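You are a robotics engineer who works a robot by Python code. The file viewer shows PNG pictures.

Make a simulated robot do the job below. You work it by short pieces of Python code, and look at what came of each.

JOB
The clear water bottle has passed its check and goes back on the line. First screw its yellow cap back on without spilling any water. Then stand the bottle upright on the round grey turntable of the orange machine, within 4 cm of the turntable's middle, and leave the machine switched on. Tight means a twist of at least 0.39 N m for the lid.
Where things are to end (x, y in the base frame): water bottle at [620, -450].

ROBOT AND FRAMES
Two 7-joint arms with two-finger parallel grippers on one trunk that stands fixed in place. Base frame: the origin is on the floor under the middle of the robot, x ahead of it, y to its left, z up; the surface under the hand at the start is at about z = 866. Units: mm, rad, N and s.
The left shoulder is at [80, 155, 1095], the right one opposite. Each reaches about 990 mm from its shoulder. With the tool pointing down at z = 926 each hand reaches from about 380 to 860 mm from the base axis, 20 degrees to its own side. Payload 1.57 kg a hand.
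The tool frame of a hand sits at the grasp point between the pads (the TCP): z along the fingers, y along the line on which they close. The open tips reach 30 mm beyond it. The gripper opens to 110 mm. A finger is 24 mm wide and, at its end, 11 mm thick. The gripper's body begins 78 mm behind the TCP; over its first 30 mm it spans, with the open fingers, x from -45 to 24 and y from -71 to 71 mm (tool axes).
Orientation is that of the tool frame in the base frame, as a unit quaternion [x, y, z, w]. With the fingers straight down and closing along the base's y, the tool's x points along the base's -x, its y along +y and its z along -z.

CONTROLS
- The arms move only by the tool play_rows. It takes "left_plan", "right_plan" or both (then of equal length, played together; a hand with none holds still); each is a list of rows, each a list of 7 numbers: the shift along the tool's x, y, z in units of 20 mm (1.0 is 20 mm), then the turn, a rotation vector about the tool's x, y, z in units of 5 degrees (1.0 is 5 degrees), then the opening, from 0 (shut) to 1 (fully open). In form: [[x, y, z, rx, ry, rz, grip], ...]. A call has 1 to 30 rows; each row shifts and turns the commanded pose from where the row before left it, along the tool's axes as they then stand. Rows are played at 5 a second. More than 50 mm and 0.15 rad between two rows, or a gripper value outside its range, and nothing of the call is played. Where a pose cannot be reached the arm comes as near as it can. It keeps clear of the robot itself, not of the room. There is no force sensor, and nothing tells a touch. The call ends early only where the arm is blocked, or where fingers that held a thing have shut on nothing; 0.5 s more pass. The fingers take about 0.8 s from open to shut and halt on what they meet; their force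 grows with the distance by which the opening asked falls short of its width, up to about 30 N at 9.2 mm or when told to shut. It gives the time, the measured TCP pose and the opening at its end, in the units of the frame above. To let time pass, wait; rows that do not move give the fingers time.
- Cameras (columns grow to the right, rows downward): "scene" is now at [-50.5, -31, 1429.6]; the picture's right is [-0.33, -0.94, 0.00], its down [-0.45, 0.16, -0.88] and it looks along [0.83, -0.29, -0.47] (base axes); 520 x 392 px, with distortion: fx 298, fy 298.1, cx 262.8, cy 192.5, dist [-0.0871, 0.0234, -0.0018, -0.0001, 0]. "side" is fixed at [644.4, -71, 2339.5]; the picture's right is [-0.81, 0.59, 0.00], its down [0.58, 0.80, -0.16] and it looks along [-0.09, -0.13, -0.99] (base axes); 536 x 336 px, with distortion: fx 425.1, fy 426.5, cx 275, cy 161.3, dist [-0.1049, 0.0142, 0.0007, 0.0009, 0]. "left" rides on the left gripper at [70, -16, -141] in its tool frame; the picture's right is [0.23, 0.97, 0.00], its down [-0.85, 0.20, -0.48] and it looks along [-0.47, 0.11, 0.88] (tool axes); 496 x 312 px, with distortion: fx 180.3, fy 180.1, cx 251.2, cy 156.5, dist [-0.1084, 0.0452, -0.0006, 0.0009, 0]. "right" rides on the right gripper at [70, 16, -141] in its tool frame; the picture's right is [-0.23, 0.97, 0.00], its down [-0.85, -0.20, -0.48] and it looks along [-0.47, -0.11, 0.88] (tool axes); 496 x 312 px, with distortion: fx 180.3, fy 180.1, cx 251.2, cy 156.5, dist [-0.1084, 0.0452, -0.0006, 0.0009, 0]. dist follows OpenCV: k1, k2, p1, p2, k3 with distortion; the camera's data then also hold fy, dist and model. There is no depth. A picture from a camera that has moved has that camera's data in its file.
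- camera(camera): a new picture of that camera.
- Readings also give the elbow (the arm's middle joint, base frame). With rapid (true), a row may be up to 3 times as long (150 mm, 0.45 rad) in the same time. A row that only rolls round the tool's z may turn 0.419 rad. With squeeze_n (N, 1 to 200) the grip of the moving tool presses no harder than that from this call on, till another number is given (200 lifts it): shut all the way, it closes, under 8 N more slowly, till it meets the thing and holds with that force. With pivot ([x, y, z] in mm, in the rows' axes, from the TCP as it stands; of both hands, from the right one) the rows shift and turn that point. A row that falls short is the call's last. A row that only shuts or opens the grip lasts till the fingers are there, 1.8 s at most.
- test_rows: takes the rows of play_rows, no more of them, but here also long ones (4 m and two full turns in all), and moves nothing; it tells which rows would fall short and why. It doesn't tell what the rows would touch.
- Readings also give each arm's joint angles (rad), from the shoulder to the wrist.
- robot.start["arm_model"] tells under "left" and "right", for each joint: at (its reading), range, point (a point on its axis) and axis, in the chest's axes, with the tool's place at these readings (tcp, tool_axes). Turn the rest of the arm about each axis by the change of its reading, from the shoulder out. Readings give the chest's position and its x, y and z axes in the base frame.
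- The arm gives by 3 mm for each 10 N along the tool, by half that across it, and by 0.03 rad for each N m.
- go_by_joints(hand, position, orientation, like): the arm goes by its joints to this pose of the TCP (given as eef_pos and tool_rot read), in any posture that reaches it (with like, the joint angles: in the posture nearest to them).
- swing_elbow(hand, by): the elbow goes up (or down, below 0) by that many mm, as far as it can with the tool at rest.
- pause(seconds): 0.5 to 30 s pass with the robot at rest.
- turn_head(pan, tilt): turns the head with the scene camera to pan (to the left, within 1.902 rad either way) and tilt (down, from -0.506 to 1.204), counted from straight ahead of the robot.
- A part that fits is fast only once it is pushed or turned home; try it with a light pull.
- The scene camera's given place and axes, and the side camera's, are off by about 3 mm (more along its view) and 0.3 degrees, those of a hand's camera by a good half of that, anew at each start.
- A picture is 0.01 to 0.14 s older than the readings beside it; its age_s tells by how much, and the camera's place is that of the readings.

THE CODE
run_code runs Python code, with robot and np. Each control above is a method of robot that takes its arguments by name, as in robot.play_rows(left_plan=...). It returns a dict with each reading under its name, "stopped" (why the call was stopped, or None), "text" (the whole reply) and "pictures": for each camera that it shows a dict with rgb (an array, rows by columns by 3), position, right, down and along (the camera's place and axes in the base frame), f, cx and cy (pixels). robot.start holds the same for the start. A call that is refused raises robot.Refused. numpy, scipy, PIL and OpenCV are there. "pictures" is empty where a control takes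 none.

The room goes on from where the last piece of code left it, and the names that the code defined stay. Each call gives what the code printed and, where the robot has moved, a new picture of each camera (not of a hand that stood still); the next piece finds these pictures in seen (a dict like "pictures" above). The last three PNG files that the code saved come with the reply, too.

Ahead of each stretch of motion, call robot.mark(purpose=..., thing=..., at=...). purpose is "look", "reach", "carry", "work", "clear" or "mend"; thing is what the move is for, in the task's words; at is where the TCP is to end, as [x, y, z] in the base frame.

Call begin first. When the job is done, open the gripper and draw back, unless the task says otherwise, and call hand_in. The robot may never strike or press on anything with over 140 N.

Request:
begin()

```text
The code runs in /workdir/runs/start0.
time: 0.0
left_eef_pos: [499.9, 110.8, 1307.3]
left_tool_rot: [0.001, 1.0, 0.0, -0.001]
left_finger_gap: 110.1
left_joint angles: [-0.265, 0.129, 0.009, 1.382, -0.157, 1.672, 0.26]
left_elbow: [161.5, 193.0, 1477.9]
right_eef_pos: [461.9, -330.9, 1267.8]
right_tool_rot: [0.0, 1.0, 0.001, -0.001]
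right_finger_gap: 110.2
right_joint angles: [0.274, 0.021, -0.002, 1.518, -0.152, 1.557, -0.278]
right_elbow: [121.4, -233.0, 1480.8]
chest position: [82.6, 0.7, 1095.6]
chest axes: [[1.0, -0.0002, -0.0025], [0.0002, 1.0, 0.0004], [0.0025, -0.0004, 1.0]]
head pan, tilt: [-0.34, 0.492]
at 0 s; pictures: scene, right, left, side
```

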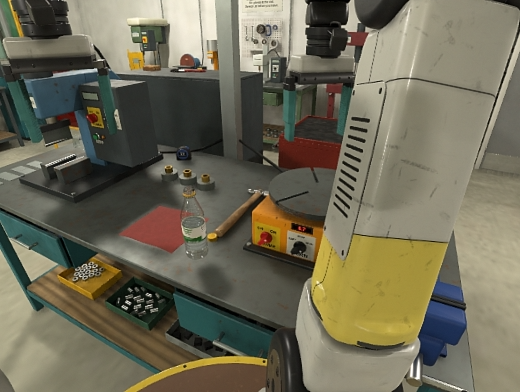

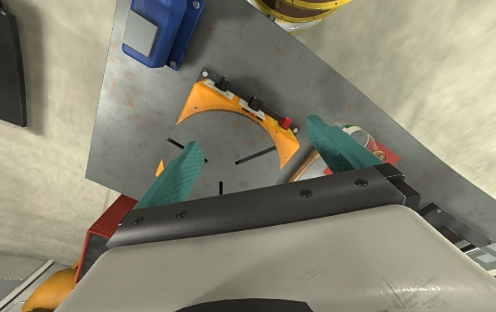

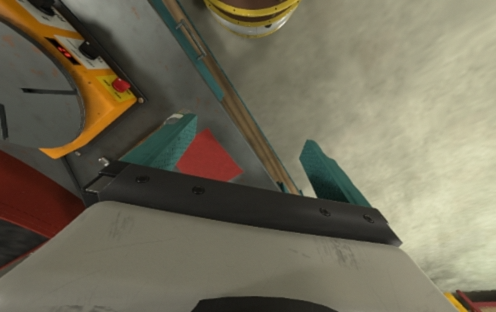

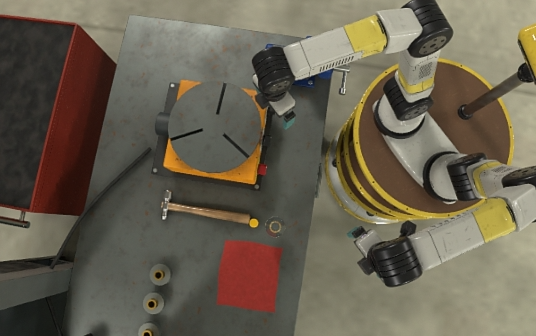

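```python
import cv2, json
from PIL import Image
print(robot.start.keys())
print(robot.start['text'])
print(json.dumps(robot.start['arm_model'],default=lambda o:np.array(o).tolist()))
P=robot.start['pictures']
for k,p in P.items():
    print(k,{a:(b if a!='rgb' else b.shape) for a,b in p.items()})
def crop(p,box,s,name):
    im=Image.fromarray(p['rgb']).crop(box); im=im.resize((int(im.width*s),int(im.height*s)),Image.BICUBIC); im.save(name)
crop(P['scene'],(150,150,350,290),5,'a.png')
crop(P['side'],(130,60,330,260),5,'b.png')
```

```text
dict_keys(['stopped', 'text', 'time', 'left_eef_pos', 'left_tool_rot', 'left_finger_gap', 'left_joint angles', 'left_elbow', 'right_eef_pos', 'right_tool_rot', 'right_finger_gap', 'right_joint angles', 'right_elbow', 'chest position', 'chest axes', 'head pan, tilt', 'pictures', 'arm_model'])
time: 0.0
left_eef_pos: [499.9, 110.8, 1307.3]
left_tool_rot: [0.001, 1.0, 0.0, -0.001]
left_finger_gap: 110.1
left_joint angles: [-0.265, 0.129, 0.009, 1.382, -0.157, 1.672, 0.26]
left_elbow: [161.5, 193.0, 1477.9]
right_eef_pos: [461.9, -330.9, 1267.8]
right_tool_rot: [0.0, 1.0, 0.001, -0.001]
right_finger_gap: 110.2
right_joint angles: [0.274, 0.021, -0.002, 1.518, -0.152, 1.557, -0.278]
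right_elbow: [121.4, -233.0, 1480.8]
chest position: [82.6, 0.7, 1095.6]
chest axes: [[1.0, -0.0002, -0.0025], [0.0002, 1.0, 0.0004], [0.0025, -0.0004, 1.0]]
head pan, tilt: [-0.34, 0.492]
{"left": {"at": [-0.26477, 0.12846, 0.0089, 1.3816, -0.15638, 1.67237, 0.26058], "range": [[-2.25147, 2.25147], [-1.46608, 2.05949], [-2.56563, 2.56563], [0.03491, 2.56563], [-2.86234, 2.86234], [-2.00713, 2.00713], [-3.00197, 3.00197]], "point": [[-2.4, 131.5, -147.8], [-2.7, 155.4, 0.3], [11.5, 170.2, 116.1], [81.6, 193.6, 383.3], [186.2, 171.8, 432.9], [413.4, 111.2, 457.8], [413.7, 111.2, 387.8]], "axis": [[-0.0025, 0.1597, 0.9872], [0.2621, 0.9527, -0.1535], [-0.1212, -0.1253, -0.9847], [0.2706, 0.9503, -0.1542], [-0.9608, 0.2565, -0.1054], [0.2578, 0.9662, 0.0007], [-0.004, 0.0003, 1.0]], "slides": [false, false, false, false, false, false, false], "tcp": [414.4, 111.1, 214.8], "tool_axes": [[-1.0, 0.0001, -0.004], [0.0001, 1.0, -0.0003], [0.004, -0.0003, -1.0]]}, "right": {"at": [0.27367, 0.02007, -0.0014, 1.51913, -0.15132, 1.55614, -0.27698], "range": [[-2.25147, 2.25147], [-1.46608, 2.05949], [-2.56563, 2.56563], [0.03491, 2.56563], [-2.86234, 2.86234], [-2.00713, 2.00713], [-3.00197, 3.00197]], "point": [[-2.4, -130.7, -147.7], [-2.7, -154.6, 0.4], [-0.8, -173.9, 116.4], [41.0, -229.2, 384.9], [146.8, -265.4, 421.9], [374.3, -330.0, 419.6], [374.7, -329.9, 349.6]], "axis": [[0.0025, 0.1589, -0.9873], [0.27, 0.9505, 0.1537], [0.0169, -0.1642, 0.9863], [0.2713, 0.9502, 0.1536], [0.9619, -0.2731, -0.0095], [0.2731, 0.962, 0.0029], [0.0056, 0.0014, -1.0]], "slides": [false, false, false, false, false, false, false], "tcp": [375.6, -329.6, 176.6], "tool_axes": [[-1.0, -0.0004, -0.0056], [-0.0004, 1.0, 0.0014], [0.0056, 0.0014, -1.0]]}}
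scene {'position': array([ -50.5,  -31. , 1429.6]), 'right': array([-3.339e-01, -9.426e-01,  5.000e-04]), 'down': array([-0.4469,  0.1579, -0.8805]), 'along': array([ 0.8299, -0.2942, -0.474 ]), 'f': 298.0, 'cx': 262.8, 'cy': 192.5, 'fy': 298.1, 'dist': array([-0.0871,  0.0234, -0.0018, -0.0001,  0.    ]), 'model': 'radial', 'age_s': 0.042, 'rgb': (392, 520, 3)}
right {'position': array([ 392.7, -312.6, 1409.7]), 'right': array([0.2274, 0.9738, 0.0021]), 'down': array([ 0.8551, -0.2007,  0.4781]), 'along': array([ 0.466 , -0.107 , -0.8783]), 'f': 180.3, 'cx': 251.2, 'cy': 156.5, 'fy': 180.1, 'dist': array([-0.1084,  0.0452, -0.0006,  0.0009,  0.    ]), 'model': 'radial', 'age_s': 0.048, 'rgb': (312, 496, 3)}
left {'position': array([ 432.1,   92.2, 1447.4]), 'right': array([-0.227 ,  0.9739,  0.0018]), 'down': array([0.8561, 0.1987, 0.477 ]), 'along': array([ 0.4642,  0.1099, -0.8789]), 'f': 180.3, 'cx': 251.2, 'cy': 156.5, 'fy': 180.1, 'dist': array([-0.1084,  0.0452, -0.0006,  0.0009,  0.    ]), 'model': 'radial', 'age_s': 0.022, 'rgb': (312, 496, 3)}
side {'position': array([ 644.4,  -71. , 2339.5]), 'right': array([-0.8093,  0.5875,  0.    ]), 'down': array([ 0.58  ,  0.799 , -0.1588]), 'along': array([-0.0933, -0.1285, -0.9873]), 'f': 425.1, 'cx': 275.0, 'cy': 161.3, 'fy': 426.5, 'dist': array([-0.1049,  0.0142,  0.0007,  0.0009,  0.    ]), 'model': 'radial', 'age_s': 0.042, 'rgb': (336, 536, 3)}
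at 0 s; pictures: a.png, b.png
```

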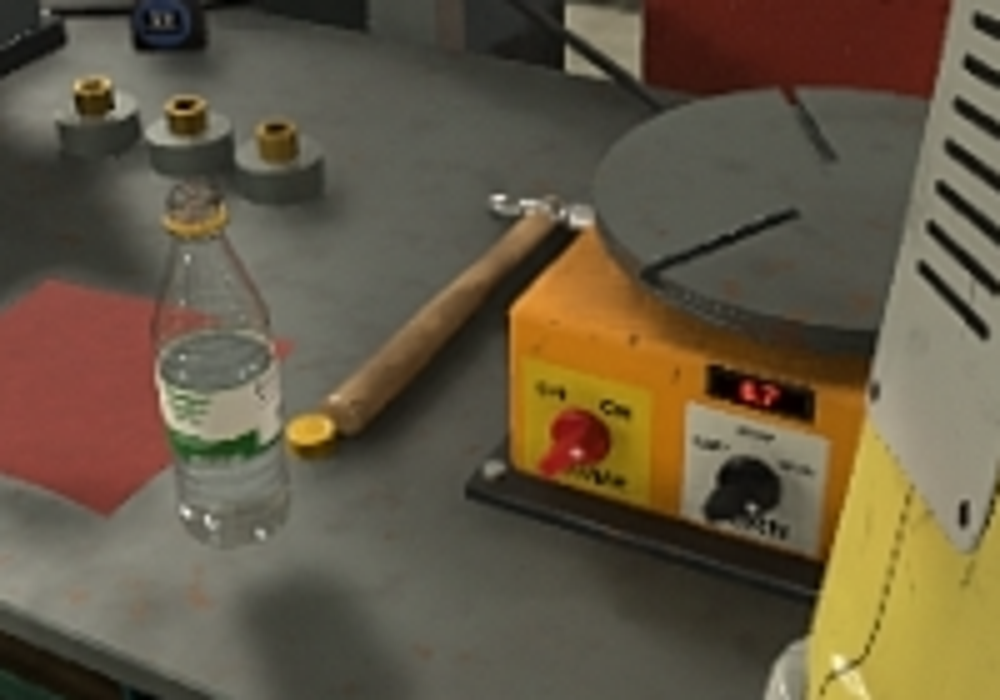

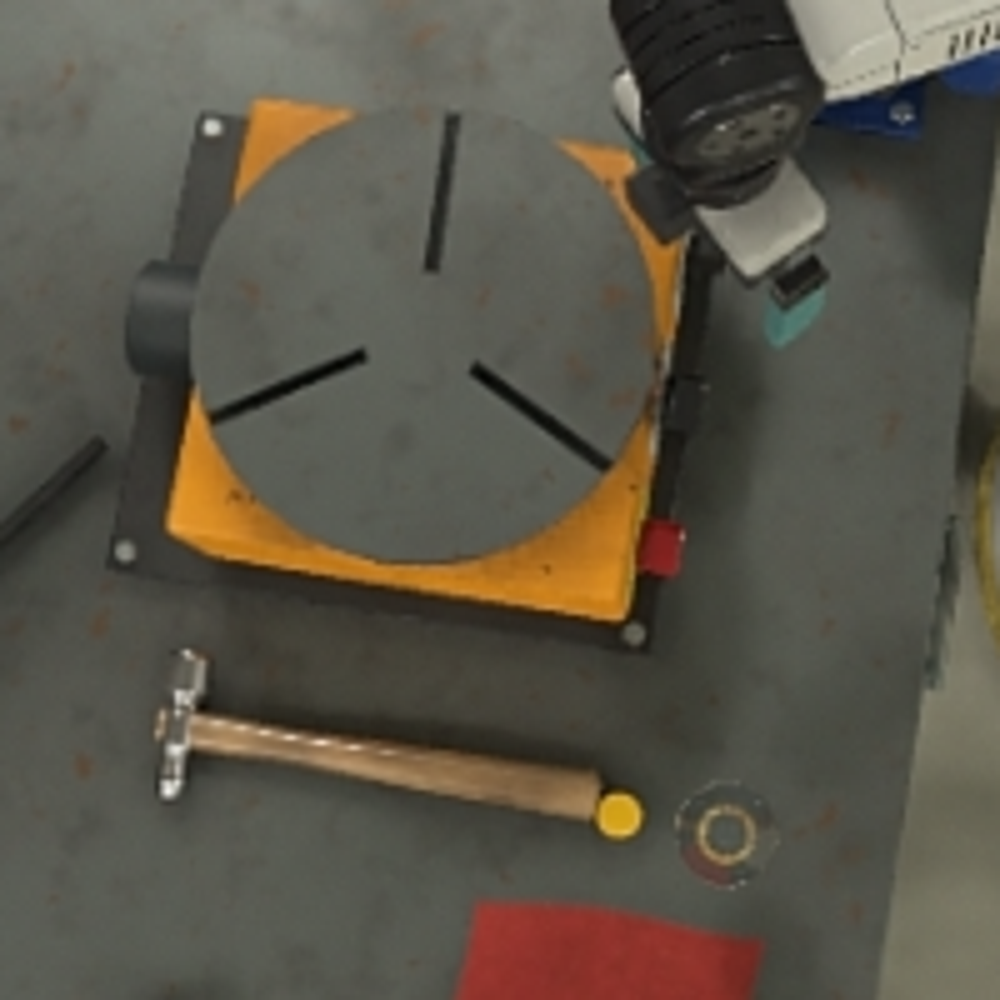

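```python
from scipy.spatial.transform import Rotation as Rot
def K(p): return np.array([[p['f'],0,p['cx']],[0,p.get('fy',p['f']),p['cy']],[0,0,1.]])
def RM(p): return np.array([p['right'],p['down'],p['along']]).T
def ray(p,u,v):
    q=cv2.undistortPointsIter(np.array([[[u,v]]],float),K(p),np.array(p['dist'],float),None,None,(3,100,1e-9))[0,0]
    d=RM(p)@np.array([q[0],q[1],1]); return np.array(p['position'],float),d/np.linalg.norm(d)
def atz(p,u,v,z):
    o,d=ray(p,u,v); return o+d*(z-o[2])/d[2]
def proj(p,X):
    X=np.atleast_2d(X).astype(float); c=(X-p['position'])@RM(p)
    return cv2.projectPoints(c,np.zeros(3),np.zeros(3),K(p),np.array(p['dist'],float))[0][:,0]
def tri(*obs):
    A=np.zeros((3,3));b=np.zeros(3);rs=[]
    for p,u,v in obs:
        o,d=ray(p,u,v);M=np.eye(3)-np.outer(d,d);A+=M;b+=M@o;rs.append((o,M))
    X=np.linalg.solve(A,b);return X.round(1),[round(float(np.linalg.norm(M@(X-o))),1) for o,M in rs]
def un(box,s,x,y): return (box[0]+(x+.5)/s-.5, box[1]+(y+.5)/s-.5)
S=P['scene'];D=P['side']
sa=lambda x,y:(S,*un((150,150),5,x,y)); sb=lambda x,y:(D,*un((130,60),5,x,y))
print('cap',tri(sa(311,430),sb(620,815)))
print('ring',tri(sa(196,220),sb(727,833)))
print('mouth',tri(sa(194,188),sb(727,833)))
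print('slot in',tri(sa(797,213),sb(474,368)),tri(sa(832,158),sb(364,355)))
print('slot out',tri(sa(645,275),sb(608,466)))
print('bolt',tri(sa(493,468),sb(633,634)))
print('cloth',tri(sa(108,516),sb(763,941)),tri(sa(294,345),sb(477,903)))
pics=[]
for i in range(3):
    r=robot.camera(camera='side'); print(r['text']); pics.append(r['pictures']['side'])
r=robot.camera(camera='scene')
crop(pics[-1],(130,60,330,260),4,'b.png')
crop(r['pictures']['scene'],(170,175,250,270),10,'a.png')
crop(P['right'],(170,50,420,200),4,'c.png')
```

```text
cap (array([ 689.3, -131. ,  887.9]), [1.8, 1.8])
ring (array([ 638.5,  -77.2, 1068.7]), [2.2, 2.2])
mouth (array([ 638.5,  -77.7, 1086.8]), [1.5, 1.5])
slot in (array([ 599., -403., 1035.]), [3.8, 3.8]) (array([ 650.2, -451.4, 1037.6]), [2.6, 2.6])
slot out (array([ 567.2, -300.4, 1033.1]), [6.2, 6.2])
bolt (array([ 611.1, -223.9,  893. ]), [3.0, 3.0])
cloth (array([660.3,  -6. , 877. ]), [1.6, 1.6]) (array([ 803.1, -140.5,  876.8]), [1.7, 1.7])
taken
taken
taken
at 4 s; pictures: b.png, a.png, c.png
```

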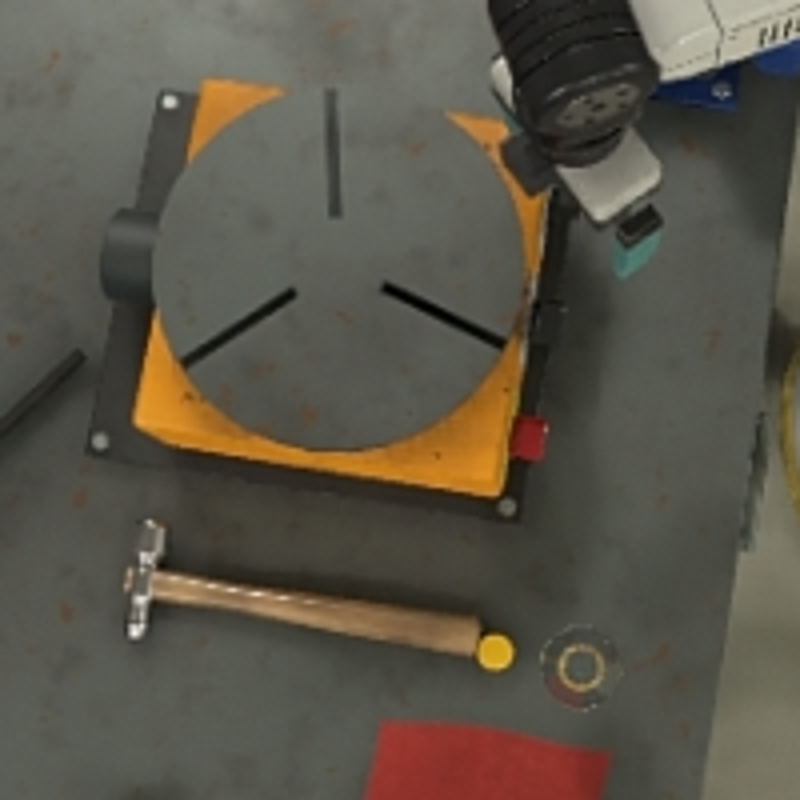

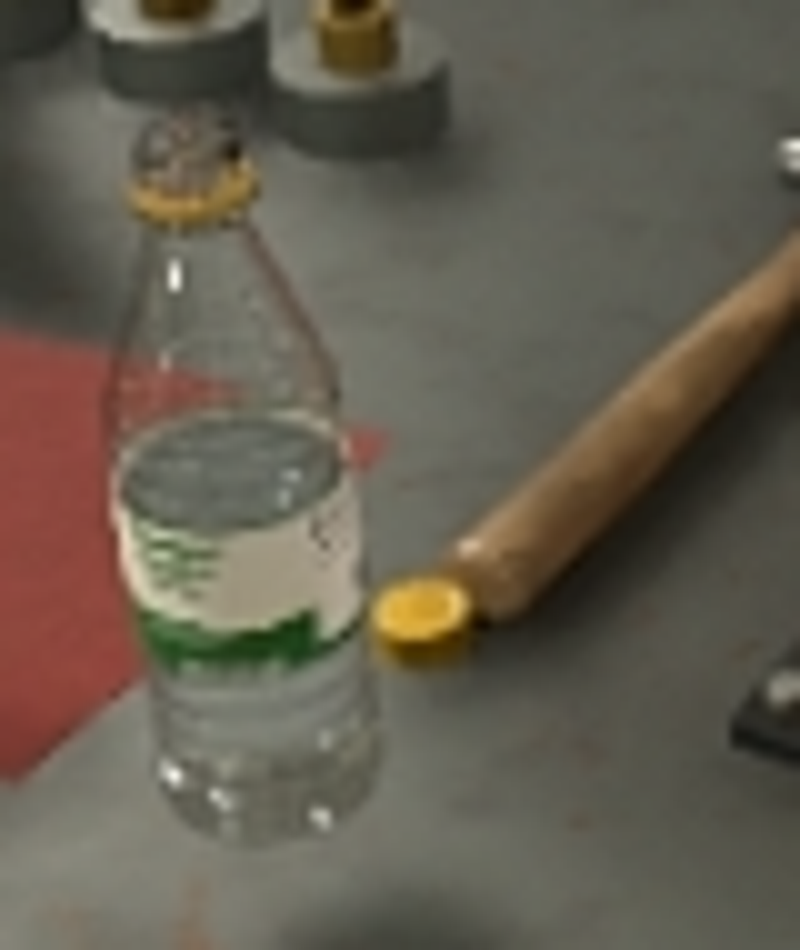

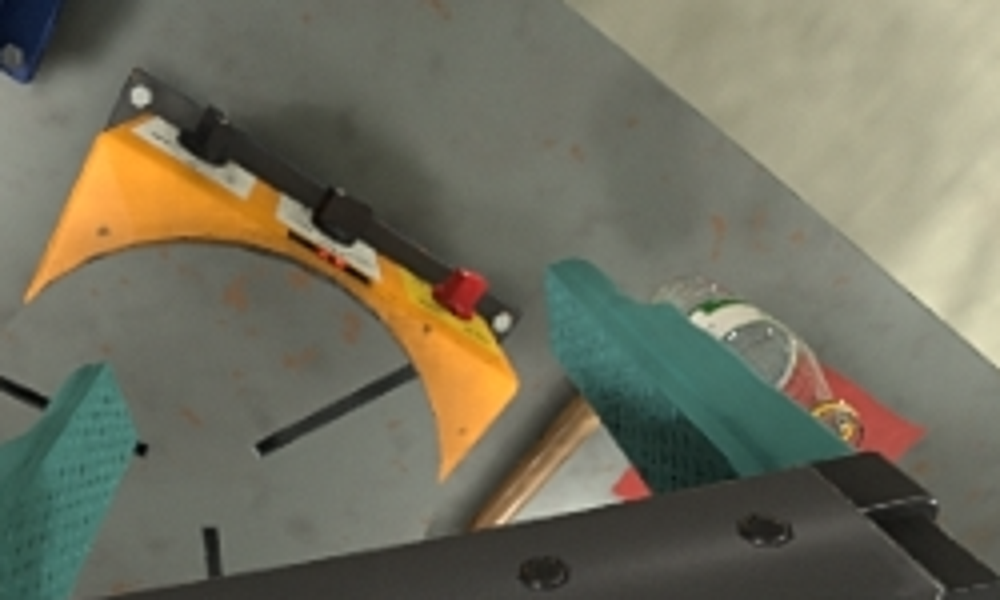

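```python
def avg(cam,n=4):
    ps=[robot.camera(camera=cam)['pictures'][cam] for i in range(n)]
    p=dict(ps[-1]); p['rgb']=np.mean([q['rgb'] for q in ps],0).round().astype(np.uint8); return p
A0={c:avg(c) for c in ['scene','side','left','right']}
def ortho(p,x0,x1,y0,y1,z,s):
    xs=np.arange(x1,x0,-1/s); ys=np.arange(y1,y0,-1/s)
    X,Y=np.meshgrid(xs,ys,indexing='ij')
    c=(np.stack([X,Y,np.full_like(X,z)],-1)-p['position'])@RM(p)
    a=c[...,0]/c[...,2];b=c[...,1]/c[...,2];k1,k2,p1,p2,_=p['dist'];r2=a*a+b*b;f=1+k1*r2+k2*r2*r2
    u=p['f']*(a*f+2*p1*a*b+p2*(r2+2*a*a))+p['cx'];v=p['fy']*(b*f+p1*(r2+2*b*b)+2*p2*a*b)+p['cy']
    return cv2.remap(p['rgb'],u.astype(np.float32),v.astype(np.float32),cv2.INTER_CUBIC)
o=[ortho(A0[c],350,950,-500,100,870,1.) for c in A0]
Image.fromarray(np.vstack([np.hstack(o[:2]),np.hstack(o[2:])])).save('a.png')
crop(A0['left'],(60,50,280,200),5,'b.png')
crop(A0['side'],(235,200,295,250),16,'c.png')
```

```text
at 17 s; pictures: a.png, b.png, c.png
```

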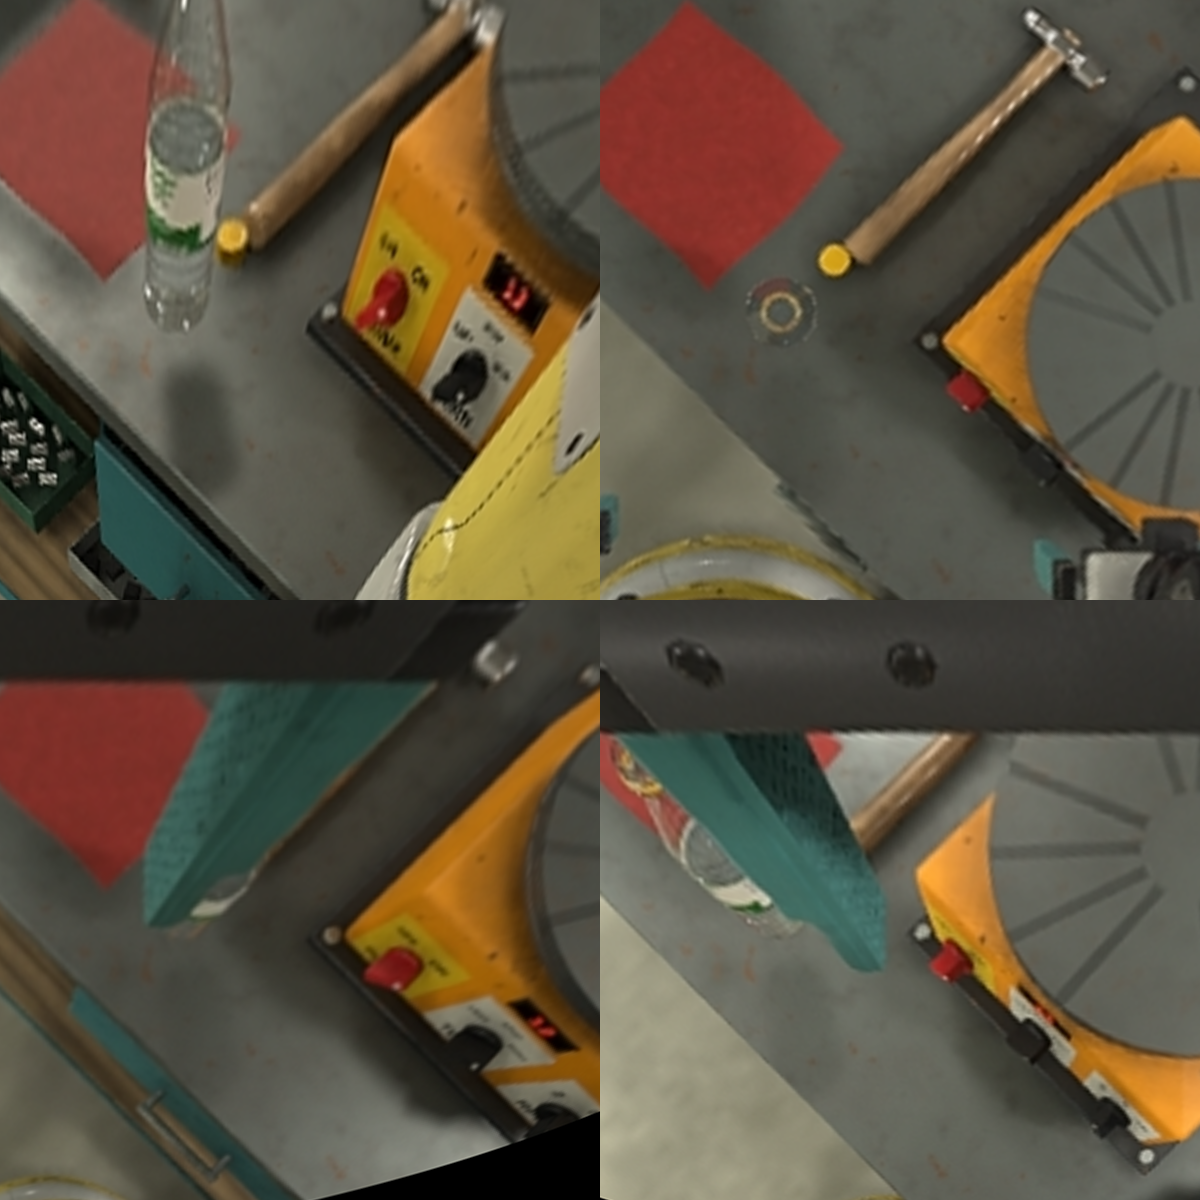

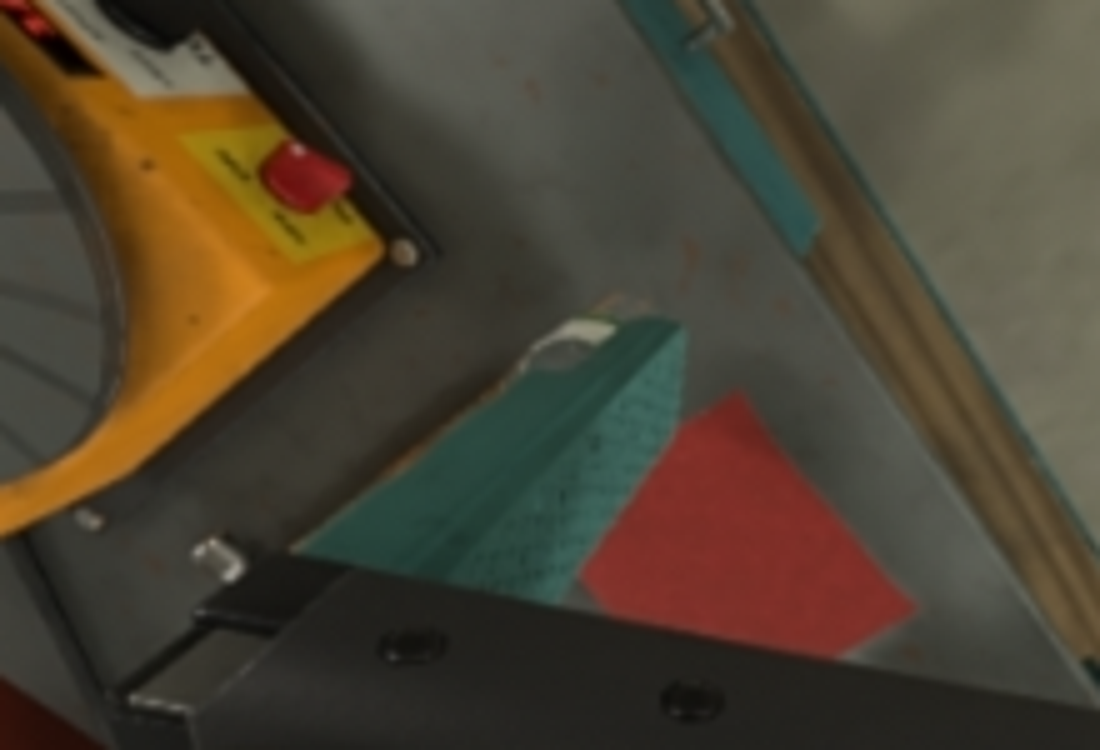

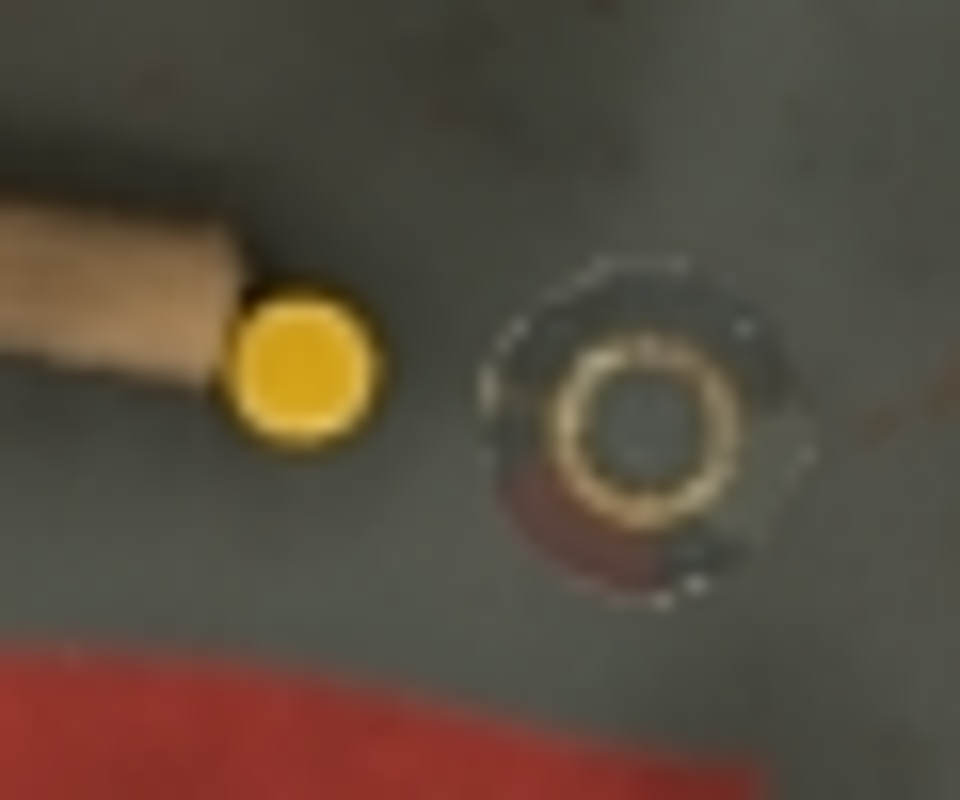

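```python
from scipy.optimize import least_squares
AM=robot.start['arm_model']; CP=np.array(robot.start['chest position']); CA=np.array(robot.start['chest axes']).T
def fk(h,q,pts=False):
    m=AM[h];R=np.eye(3);t=np.zeros(3);ps=[]
    for i in range(7):
        p=np.array(m['point'][i]);a=np.array(m['axis'][i]);a=a/np.linalg.norm(a)
        ps.append(CP+CA@(R@p+t))
        Ri=Rot.from_rotvec(a*(q[i]-m['at'][i])).as_matrix()
        t=t+R@(p-Ri@p);R=R@Ri
    X=CP+CA@(R@np.array(m['tcp'])+t);T=CA@R@np.array(m['tool_axes']).T
    return (X,T,np.array(ps)) if pts else (X,T)
def ik(h,X,T,q0,w=0.02):
    lo,hi=np.array(AM[h]['range']).T;q0=np.clip(q0,lo+1e-3,hi-1e-3)
    def f(q):
        x,t=fk(h,q);return np.r_[(x-X)/100,Rot.from_matrix(t@T.T).as_rotvec()*3,w*(q-q0)]
    s=least_squares(f,q0,bounds=(lo,hi));return s.x,np.linalg.norm(s.fun[:6])
def Rz(d): return Rot.from_euler('z',d,degrees=True).as_matrix()
def Ry(d): return Rot.from_euler('y',d,degrees=True).as_matrix()
DOWN=np.diag([-1.,1,-1])
def ori(yaw,pitch=90,roll=0): return Rz(yaw)@Ry(-(90-pitch))@DOWN@Rz(roll)
np.set_printoptions(precision=2,suppress=True,linewidth=160)
st=robot.start
for h in ['left','right']: print(fk(h,st[h+'_joint angles'])[0],st[h+'_eef_pos'])
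def simpath(h,q,poses,n=10):
    q=np.array(q);X0,T0=fk(h,q)
    for X1,T1 in poses:
        rv=Rot.from_matrix(T1@T0.T).as_rotvec();em=0
        for s in np.linspace(0,1,n+1)[1:]:
            q,e=ik(h,X0+(np.array(X1)-X0)*s,Rot.from_rotvec(rv*s).as_matrix()@T0,q);em=max(em,e)
        ps=fk(h,q,True)[2]
        print('  ',np.array(X1),q,'err %.3f'%em,'elb',ps[3].round(),'wr',ps[5].round());X0,T0=np.array(X1),T1
    return q
for yaw,pit in [(-40,20),(-55,20),(-40,30),(-55,0)]:
    print(yaw,pit)
    simpath('left',st['left_joint angles'],[(np.array([638,-77,975])-ori(yaw,pit)[:,2]*100,ori(yaw,pit)),([638,-77,975],ori(yaw,pit)),([570,-90,975],ori(yaw,pit)),([570,-90,1175],ori(yaw,pit)),([620,-450,1140],ori(-55,pit))])
rng=np.random.default_rng(0)
for i in range(10):
    lo,hi=np.array(AM['left']['range']).T
    q0=np.array(st['left_joint angles']);q0[4:]=rng.uniform(lo,hi)[4:]
    q,e=ik('left',np.array([638,-77,975]),ori(-50,10,180),q0);print(q,round(e,3),fk('left',q,True)[2][3])
Image.fromarray(A0['side']['rgb']).resize((1340,840),Image.BICUBIC).save('a.png')
Image.fromarray(A0['scene']['rgb']).resize((1300,980),Image.BICUBIC).save('b.png')
```

```text
[ 497.7   111.55 1309.07] [499.9, 110.8, 1307.3]
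[ 458.58 -329.61 1271.08] [461.9, -330.9, 1267.8]
-40 20
   [ 566.02  -16.6  1009.2 ] [-0.42  0.52 -0.38  2.49  2.47  1.09 -3.  ] err 0.004 elb [ 291.  130. 1428.] wr [ 391.  130. 1092.]
   [638 -77 975] [-0.47  0.71 -0.32  2.24  2.6   1.02 -2.96] err 0.000 elb [ 338.   83. 1385.] wr [ 463.   70. 1058.]
   [570 -90 975] [-0.63  0.68 -0.39  2.43  2.71  1.15 -3.  ] err 0.000 elb [ 311.   52. 1398.] wr [ 395.   57. 1058.]
   [ 570  -90 1175] [-0.73  0.13 -0.38  2.32  2.52  0.5  -2.8 ] err 0.000 elb [ 153.  172. 1483.] wr [ 395.   57. 1258.]
   [ 620 -450 1140] [-0.87  0.78 -0.09  1.48  2.6   0.25 -2.71] err 0.000 elb [ 278.  -32. 1380.] wr [ 489. -263. 1223.]
-55 20
   [ 584.1    -0.02 1009.2 ] [ 0.02  0.53 -0.07  2.3   1.97  0.98 -2.9 ] err 0.001 elb [ 310.  214. 1410.] wr [ 453.  187. 1092.]
   [638 -77 975] [-0.1   0.71 -0.01  2.12  2.15  0.9  -2.94] err 0.000 elb [ 362.  172. 1371.] wr [ 507.  110. 1058.]
   [570 -90 975] [-0.34  0.66 -0.23  2.33  2.28  1.08 -3.  ] err 0.000 elb [ 337.  121. 1392.] wr [ 439.   97. 1058.]
   [ 570  -90 1175] [-0.4   0.17 -0.19  2.22  1.9   0.67 -2.42] err 0.000 elb [ 179.  183. 1476.] wr [ 439.   97. 1258.]
   [ 620 -450 1140] [-0.9   0.79 -0.13  1.48  2.56  0.26 -2.65] err 0.000 elb [ 274.  -36. 1380.] wr [ 489. -263. 1223.]
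-40 30
   [ 571.66  -21.33 1025.  ] [-0.42  0.37 -0.3   2.42  2.4   0.7  -2.89] err 0.003 elb [ 246.  152. 1453.] wr [ 411.  114. 1147.]
   [638 -77 975] [-0.46  0.63 -0.27  2.19  2.52  0.72 -2.89] err 0.000 elb [ 317.   98. 1405.] wr [ 477.   58. 1097.]
   [570 -90 975] [-0.58  0.57 -0.3   2.39  2.68  0.81 -3.  ] err 0.000 elb [ 288.   83. 1423.] wr [ 409.   45. 1097.]
   [ 570  -90 1175] [-0.5   0.1  -0.1   2.22  2.11  0.21 -2.39] err 0.000 elb [ 148.  185. 1483.] wr [ 409.   45. 1296.]
   [ 620 -450 1140] [-0.66  0.8   0.28  1.35  2.3  -0.12 -2.6 ] err 0.000 elb [ 317.    1. 1370.] wr [ 499. -278. 1262.]
-55 0
   [580.64   4.92 975.  ] [-0.29  0.94 -0.53  2.27  2.15  1.79 -3.  ] err 0.001 elb [ 407.  114. 1311.] wr [441. 204. 975.]
   [638 -77 975] [-0.39  0.96 -0.42  2.1   2.33  1.6  -2.91] err 0.000 elb [ 402.   72. 1308.] wr [499. 122. 975.]
   [570 -90 975] [-0.5   0.95 -0.46  2.3   2.4   1.74 -3.  ] err 0.000 elb [ 387.   43. 1316.] wr [431. 109. 975.]
   [ 570  -90 1175] [-0.68  0.37 -0.59  2.34  2.25  1.27 -2.72] err 0.000 elb [ 228.  122. 1460.] wr [ 431.  109. 1175.]
   [ 620 -450 1140] [-1.08  0.92 -0.44  1.59  2.86  0.83 -2.71] err 0.050 elb [ 251.  -92. 1350.] wr [ 485. -248. 1142.]
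[-0.29  0.81 -0.24  2.17  2.36  1.26  0.15] 0.0 [ 377.94  115.32 1350.49]
[ 0.91  1.66  1.38  2.17 -2.86  0.47 -2.05] 0.0 [ 350.02  429.33 1008.11]
[-0.27  0.8  -0.22  2.17 -0.79 -1.25 -3.  ] 0.001 [ 378.59  120.58 1350.53]
[ 0.47  0.94  0.66  2.17 -0.77 -0.79  2.75] 0.001 [ 389.09  316.24 1280.53]
[ 0.91  1.66  1.38  2.17 -2.86  0.47 -2.05] 0.001 [ 350.08  429.37 1008.43]
[-0.27  0.8  -0.22  2.17 -0.79 -1.25 -3.  ] 0.001 [ 378.58  120.6  1350.54]
[-0.27  0.8  -0.22  2.17 -0.79 -1.25 -3.  ] 0.001 [ 378.58  120.65 1350.54]
[-0.27  0.8  -0.22  2.17 -0.79 -1.25 -3.  ] 0.001 [ 378.6   120.63 1350.52]
[-0.28  0.8  -0.22  2.17 -0.79 -1.25 -3.  ] 0.0 [ 378.59  120.48 1350.51]
[ 0.81  1.36  1.16  2.17  2.85  0.47 -1.25] 0.0 [ 371.27  420.1  1123.13]
at 17 s; pictures: a.png, b.png
```

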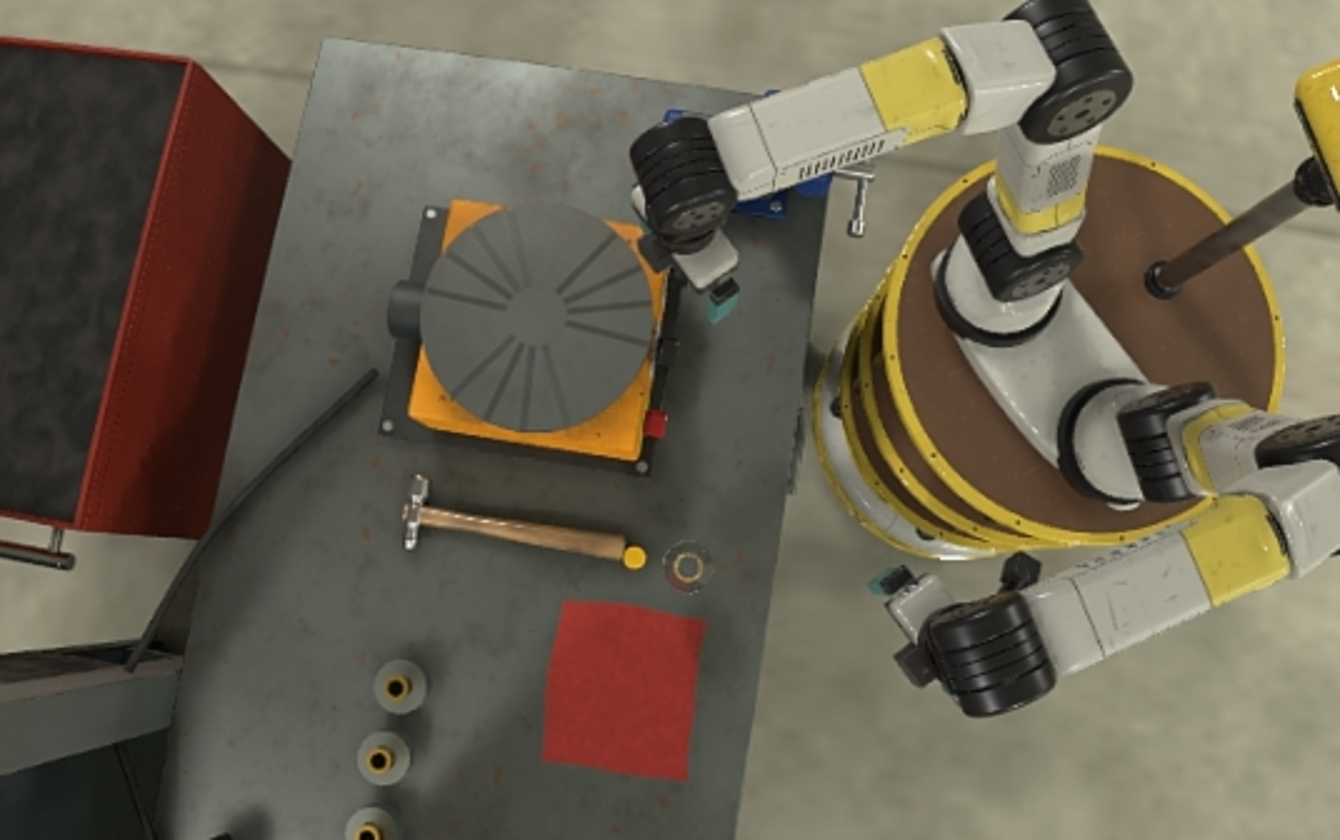

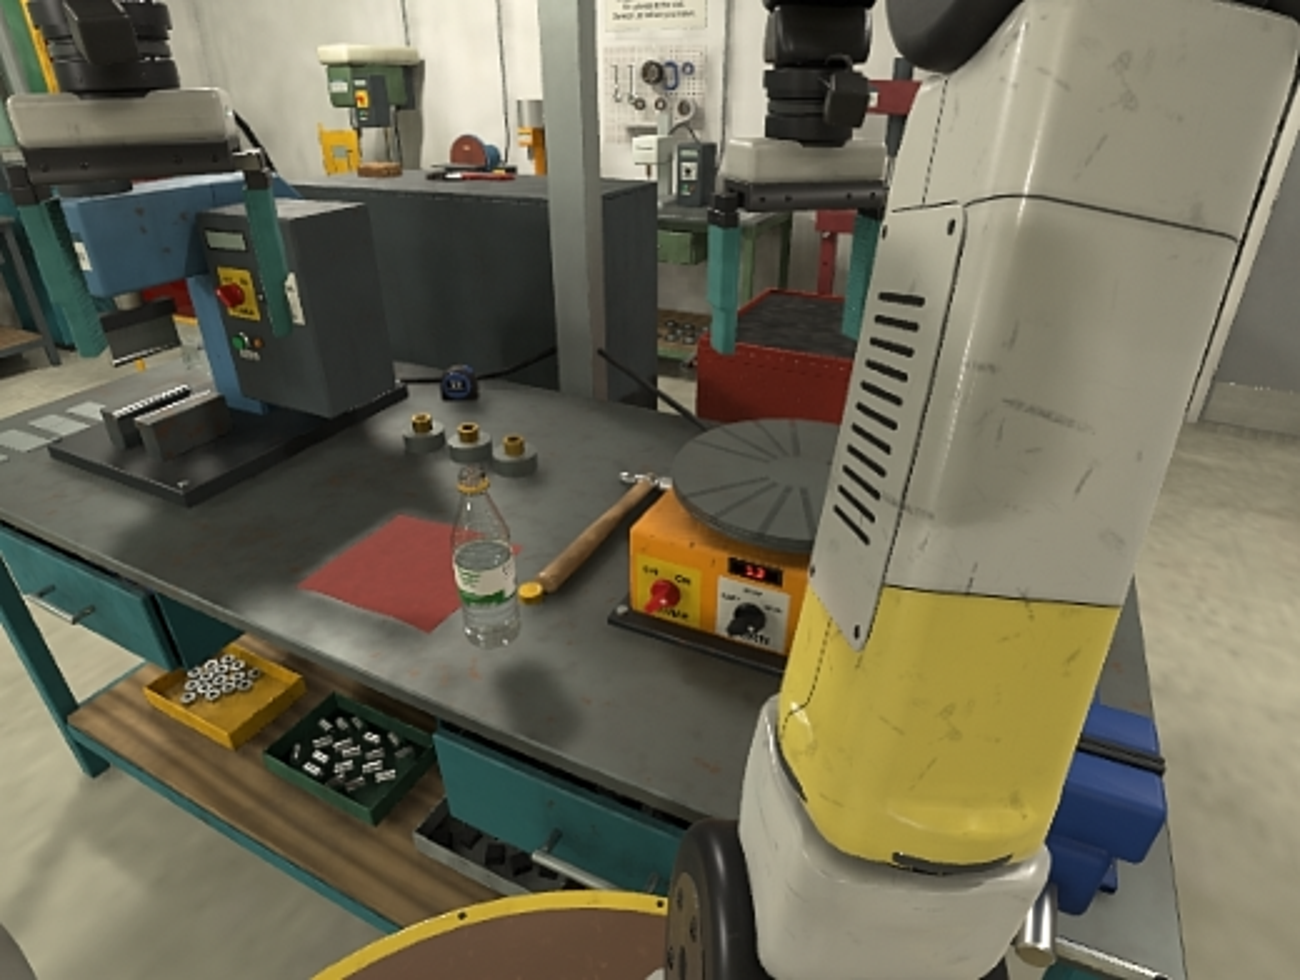

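```python
from scipy.spatial.transform import Slerp
def zon(p,u,v,xy):
    o,d=ray(p,u,v);t=np.dot(np.array(xy)-o[:2],d[:2])/np.dot(d[:2],d[:2]);return o+d*t
for n,(x,y) in dict(mouth=(188,130),ring=(194,195),shL=(103,400),shR=(338,385),labL=(115,480),labR=(352,465),labbot=(255,620),botL=(160,780),botR=(382,765)).items():
    print(n,zon(S,*un((170,175),10,x,y),[638,-78]))
ST=robot.start
def meas(h): return np.array(ST[h+'_eef_pos'],float),Rot.from_quat(ST[h+'_tool_rot']).as_matrix()
CMD={h:meas(h) for h in ['left','right']}; GR={'left':1.,'right':1.}
def mkrows(h,traj):
    X,T=CMD[h];rows=[]
    for X1,T1,g in traj:
        rows.append([*map(float,T.T@(X1-X)/20),*map(float,np.degrees(Rot.from_matrix(T.T@T1).as_rotvec())/5),float(g)]);X,T=X1,T1
    return rows
def ease(n,a=0.3):
    t=(np.arange(n)+.5)/n;v=np.minimum(1,np.minimum(t,1-t)/a);v=np.sin(v*np.pi/2);return np.cumsum(v)/v.sum()
def bez(pts,s):
    pts=[np.array(p,float) for p in pts]
    while len(pts)>1: pts=[a+(b-a)*s for a,b in zip(pts,pts[1:])]
    return pts[0]
def path(h,pts,T1=None,n=10,g=None,rv=None,start=None):
    X0,T0=start or CMD[h];g0=GR[h];g=g0 if g is None else g
    if rv is None: rv=np.zeros(3) if T1 is None else Rot.from_matrix(T1@T0.T).as_rotvec()
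    ss=np.linspace(0,1,200);B=np.array([bez([X0]+list(pts),s) for s in ss]);L=np.r_[0,np.cumsum(np.linalg.norm(np.diff(B,axis=0),axis=1)+1e-9)]
    return [(bez([X0]+list(pts),np.interp(s*L[-1],L,ss)),Rot.from_rotvec(np.array(rv)*s).as_matrix()@T0,g) for s in ease(n)]
def report(hs=('left','right')):
    for h in hs:
        X,T=meas(h);print(h,X,'dX',X-CMD[h][0],'dR(deg)',np.degrees(Rot.from_matrix(T@CMD[h][1].T).as_rotvec()),'gap',ST[h+'_finger_gap'],'q',np.array(ST[h+'_joint angles']),'elb',ST[h+'_elbow'])
def play(left=None,right=None,**kw):
    global ST
    a={}
    if left:a['left_plan']=mkrows('left',left)
    if right:a['right_plan']=mkrows('right',right)
    ST=robot.play_rows(**a,**kw)
    for h,t in (('left',left),('right',right)):
        if t: CMD[h]=(t[-1][0],t[-1][1]);GR[h]=t[-1][2]
    print('t',ST['time'],'stopped',ST['stopped']);report()
    if ST['stopped']: print(ST['text'])
def test(left=None,right=None):
    a={}
    if left:a['left_plan']=mkrows('left',left)
    if right:a['right_plan']=mkrows('right',right)
    for k,r in a.items(): r=np.array(r);print(k,len(r),'max step',np.linalg.norm(r[:,:3],axis=1).max()*20,np.radians(np.linalg.norm(r[:,3:6],axis=1).max()*5))
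    print(robot.test_rows(**a)['text'])
def simtraj(h,tr,q=None,every=3):
    q=np.array(ST[h+'_joint angles'] if q is None else q)
    for i,(X,T,g) in enumerate(tr):
        q,e=ik(h,X,T,q)
        if i%every==0 or i==len(tr)-1: ps=fk(h,q,True)[2];print(i,X.round(),q,'%.3f'%e,ps[3].round(),ps[5].round())
    return q
TL=ori(-60,0,180);B0=np.array([638,-78,986.])
trL=path('left',[[540,20,1100],B0-TL[:,2]*150+[0,0,10],B0-TL[:,2]*90],TL,n=22)
simtraj('left',trL);test(left=trL)
```

```text
mouth [ 638.14  -75.91 1086.07]
ring [ 638.18  -75.26 1067.51]
shL [ 638.67  -45.   1011.61]
shR [ 634.97 -105.77 1005.94]
labL [638.66 -44.8  986.48]
labR [ 634.78 -107.05  980.19]
labbot [638.13 -76.03 933.29]
botL [638.63 -43.71 884.61]
botR [ 634.98 -105.73  876.51]
0 [ 500.  110. 1305.] [-0.26  0.14  0.01  1.38 -0.14  1.67  0.27] 0.000 [ 169.  193. 1478.] [ 502.  113. 1548.]
3 [ 506.   97. 1274.] [-0.21  0.17 -0.02  1.43  0.03  1.62  0.35] 0.000 [ 183.  196. 1474.] [ 526.  138. 1512.]
6 [ 517.   77. 1218.] [-0.11  0.22 -0.07  1.56  0.33  1.5   0.44] 0.000 [ 204.  205. 1467.] [ 552.  185. 1433.]
9 [ 530.   59. 1159.] [-0.    0.29 -0.1   1.74  0.65  1.36  0.43] 0.000 [ 230.  217. 1455.] [ 556.  230. 1330.]
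12 [ 543.   46. 1099.] [ 0.1   0.4  -0.09  1.93  1.    1.26  0.33] 0.000 [ 268.  234. 1433.] [ 539.  260. 1214.]
15 [ 560.   34. 1040.] [ 0.2   0.57 -0.05  2.08  1.38  1.25  0.17] 0.000 [ 320.  256. 1392.] [ 508.  265. 1097.]
18 [582.  16. 994.] [0.25 0.76 0.03 2.16 1.73 1.31 0.06] 0.000 [ 369.  270. 1339.] [ 480.  236. 1009.]
21 [593.  -0. 986.] [0.25 0.82 0.08 2.19 1.88 1.34 0.03] 0.000 [ 384.  267. 1320.] [471. 210. 986.]
left_plan 22 max step 20.984785378263663 0.14046810700034587
every row is in reach
at 20 s; pictures: scene, side
```

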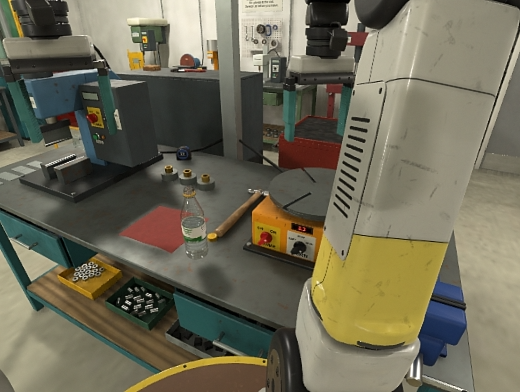

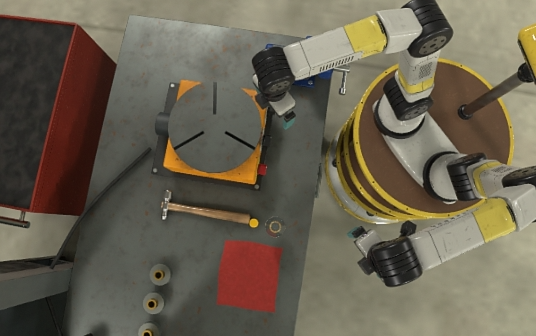

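```python
B0=np.array([638,-78,983.])
trL=path('left',[[540,20,1100],B0-TL[:,2]*150+[0,0,10],B0-TL[:,2]*90],TL,n=22)
robot.mark(purpose='reach',thing='water bottle',at=B0.tolist())
play(left=trL)
L1=avg('left',3);print({k:v for k,v in L1.items() if k!='rgb'})
crop(L1,(100,0,400,230),4,'a.png')
```

```text
t 26.4 stopped None
left [594.3   0.3 984.7] dX [1.3  0.36 1.7 ] dR(deg) [ 0.02 -0.29  0.31] gap 110.1 q [0.27 0.82 0.1  2.2  1.88 1.33 0.01] elb [383.5, 271.3, 1314.4]
right [ 461.9 -330.5 1267.6] dX [ 0.   0.4 -0.2] dR(deg) [0. 0. 0.] gap 110.2 q [ 0.27  0.02 -0.    1.52 -0.15  1.56 -0.28] elb [125.2, -232.5, 1477.0]
{'position': array([ 536.5,  130. , 1052.6]), 'right': array([-0.84, -0.49,  0.23]), 'down': array([-0.41,  0.31, -0.86]), 'along': array([ 0.35, -0.81, -0.46]), 'f': 180.3, 'cx': 251.2, 'cy': 156.5, 'fy': 180.1, 'dist': array([-0.11,  0.05, -0.  ,  0.  ,  0.  ]), 'model': 'radial', 'age_s': 0.035}
at 29 s; pictures: scene, left, side, a.png
```

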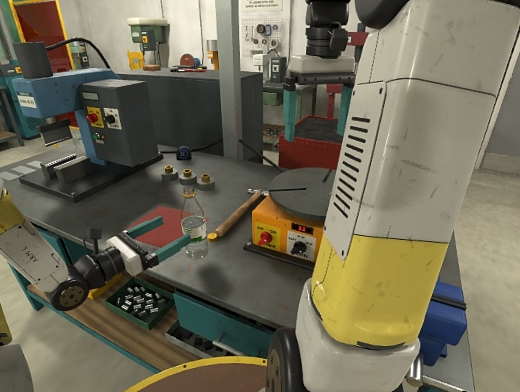

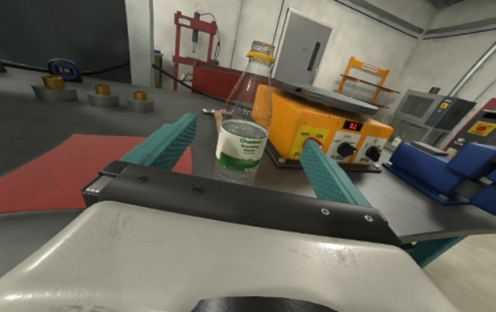

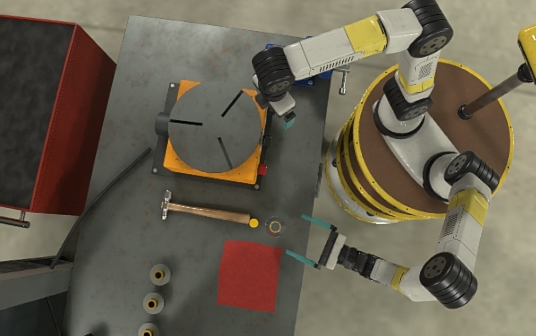

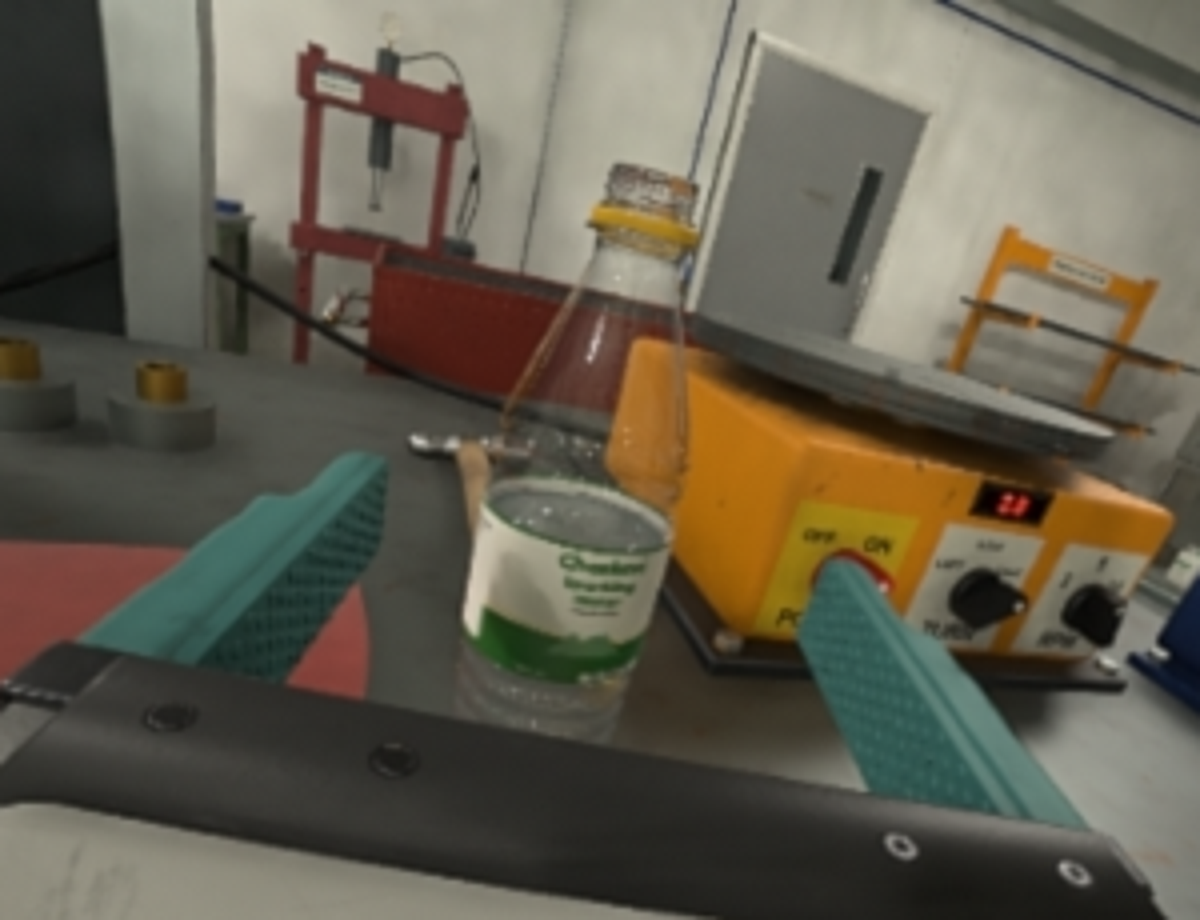

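```python
def plane(p,C,eu,ev,hu,hv,s,grid=10):
    us=np.arange(-hu,hu+1e-6,1/s);vs=np.arange(hv,-hv-1e-6,-1/s);U,V=np.meshgrid(us,vs)
    W=np.array(C)+U[...,None]*np.array(eu)+V[...,None]*np.array(ev)
    c=(W-p['position'])@RM(p)
    a=c[...,0]/c[...,2];b=c[...,1]/c[...,2];k1,k2,p1,p2,_=p['dist'];r2=a*a+b*b;f=1+k1*r2+k2*r2*r2
    u=p['f']*(a*f+2*p1*a*b+p2*(r2+2*a*a))+p['cx'];v=p['fy']*(b*f+p1*(r2+2*b*b)+2*p2*a*b)+p['cy']
    im=cv2.remap(p['rgb'],u.astype(np.float32),v.astype(np.float32),cv2.INTER_CUBIC)
    if grid:
        for gu in np.arange(-(hu//grid)*grid,hu+1e-6,grid):
            for gv in np.arange(-(hv//grid)*grid,hv+1e-6,grid):
                cv2.circle(im,(int(round((gu+hu)*s)),int(round((hv-gv)*s))),2 if (gu==0 or gv==0) else 1,(255,0,255) if (gu==0 or gv==0) else (0,255,255),-1)
    return im
def vplane(p,C,hu,hv,s,grid=10):
    d=np.array(C)-p['position'];d[2]=0;d/=np.linalg.norm(d);eu=np.cross(d,[0,0,1]);print('eu',eu);return plane(p,C,eu,[0,0,1],hu,hv,s,grid)
def hplane(p,C,h,s,grid=10): return plane(p,C,[0,-1,0],[1,0,0],h,h,s,grid)
def save(ims,n): Image.fromarray(np.hstack(ims)).save(n)
S1=avg('scene',3);D1=avg('side',3)
save([vplane(L1,[638,-78,1000],50,100,5),vplane(S1,[638,-78,1000],50,100,5)],'a.png')
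save([hplane(D1,[600,-20,984],120,4)],'b.png')
X,T=meas('left');print(T.T@(L1['position']-X),T.T@RM(L1))
np.set_printoptions(precision=3)
print(T.T@RM(L1)); X,T=np.array(st['left_eef_pos']),Rot.from_quat(st['left_tool_rot']).as_matrix();print(T.T@(A0['left']['position']-X),T.T@RM(A0['left']))
X,T=meas('left');print([X+T@[0,s*60,30] for s in (-1,1)])
print(ST['left_tool_rot']);r=robot.camera(camera='left');print(r.keys())
```

```text
eu [-0.9  -0.44  0.  ]
eu [-0.07 -1.    0.  ]
[  68.15  -15.87 -140.99] [[ 0.23 -0.85 -0.47]
 [ 0.97  0.2   0.11]
 [-0.   -0.48  0.88]]
[[ 0.23  -0.855 -0.465]
 [ 0.973  0.201  0.111]
 [-0.001 -0.479  0.878]]
[  68.043  -18.636 -139.764] [[ 0.229 -0.855 -0.465]
 [ 0.973  0.2    0.111]
 [-0.002 -0.478  0.878]]
[array([661.238,   4.681, 985.042]), array([557.642, -55.879, 984.494])]
[0.612, -0.353, 0.615, 0.351]
dict_keys(['stopped', 'text', 'taken', 'pictures'])
at 36 s; pictures: a.png, b.png
```

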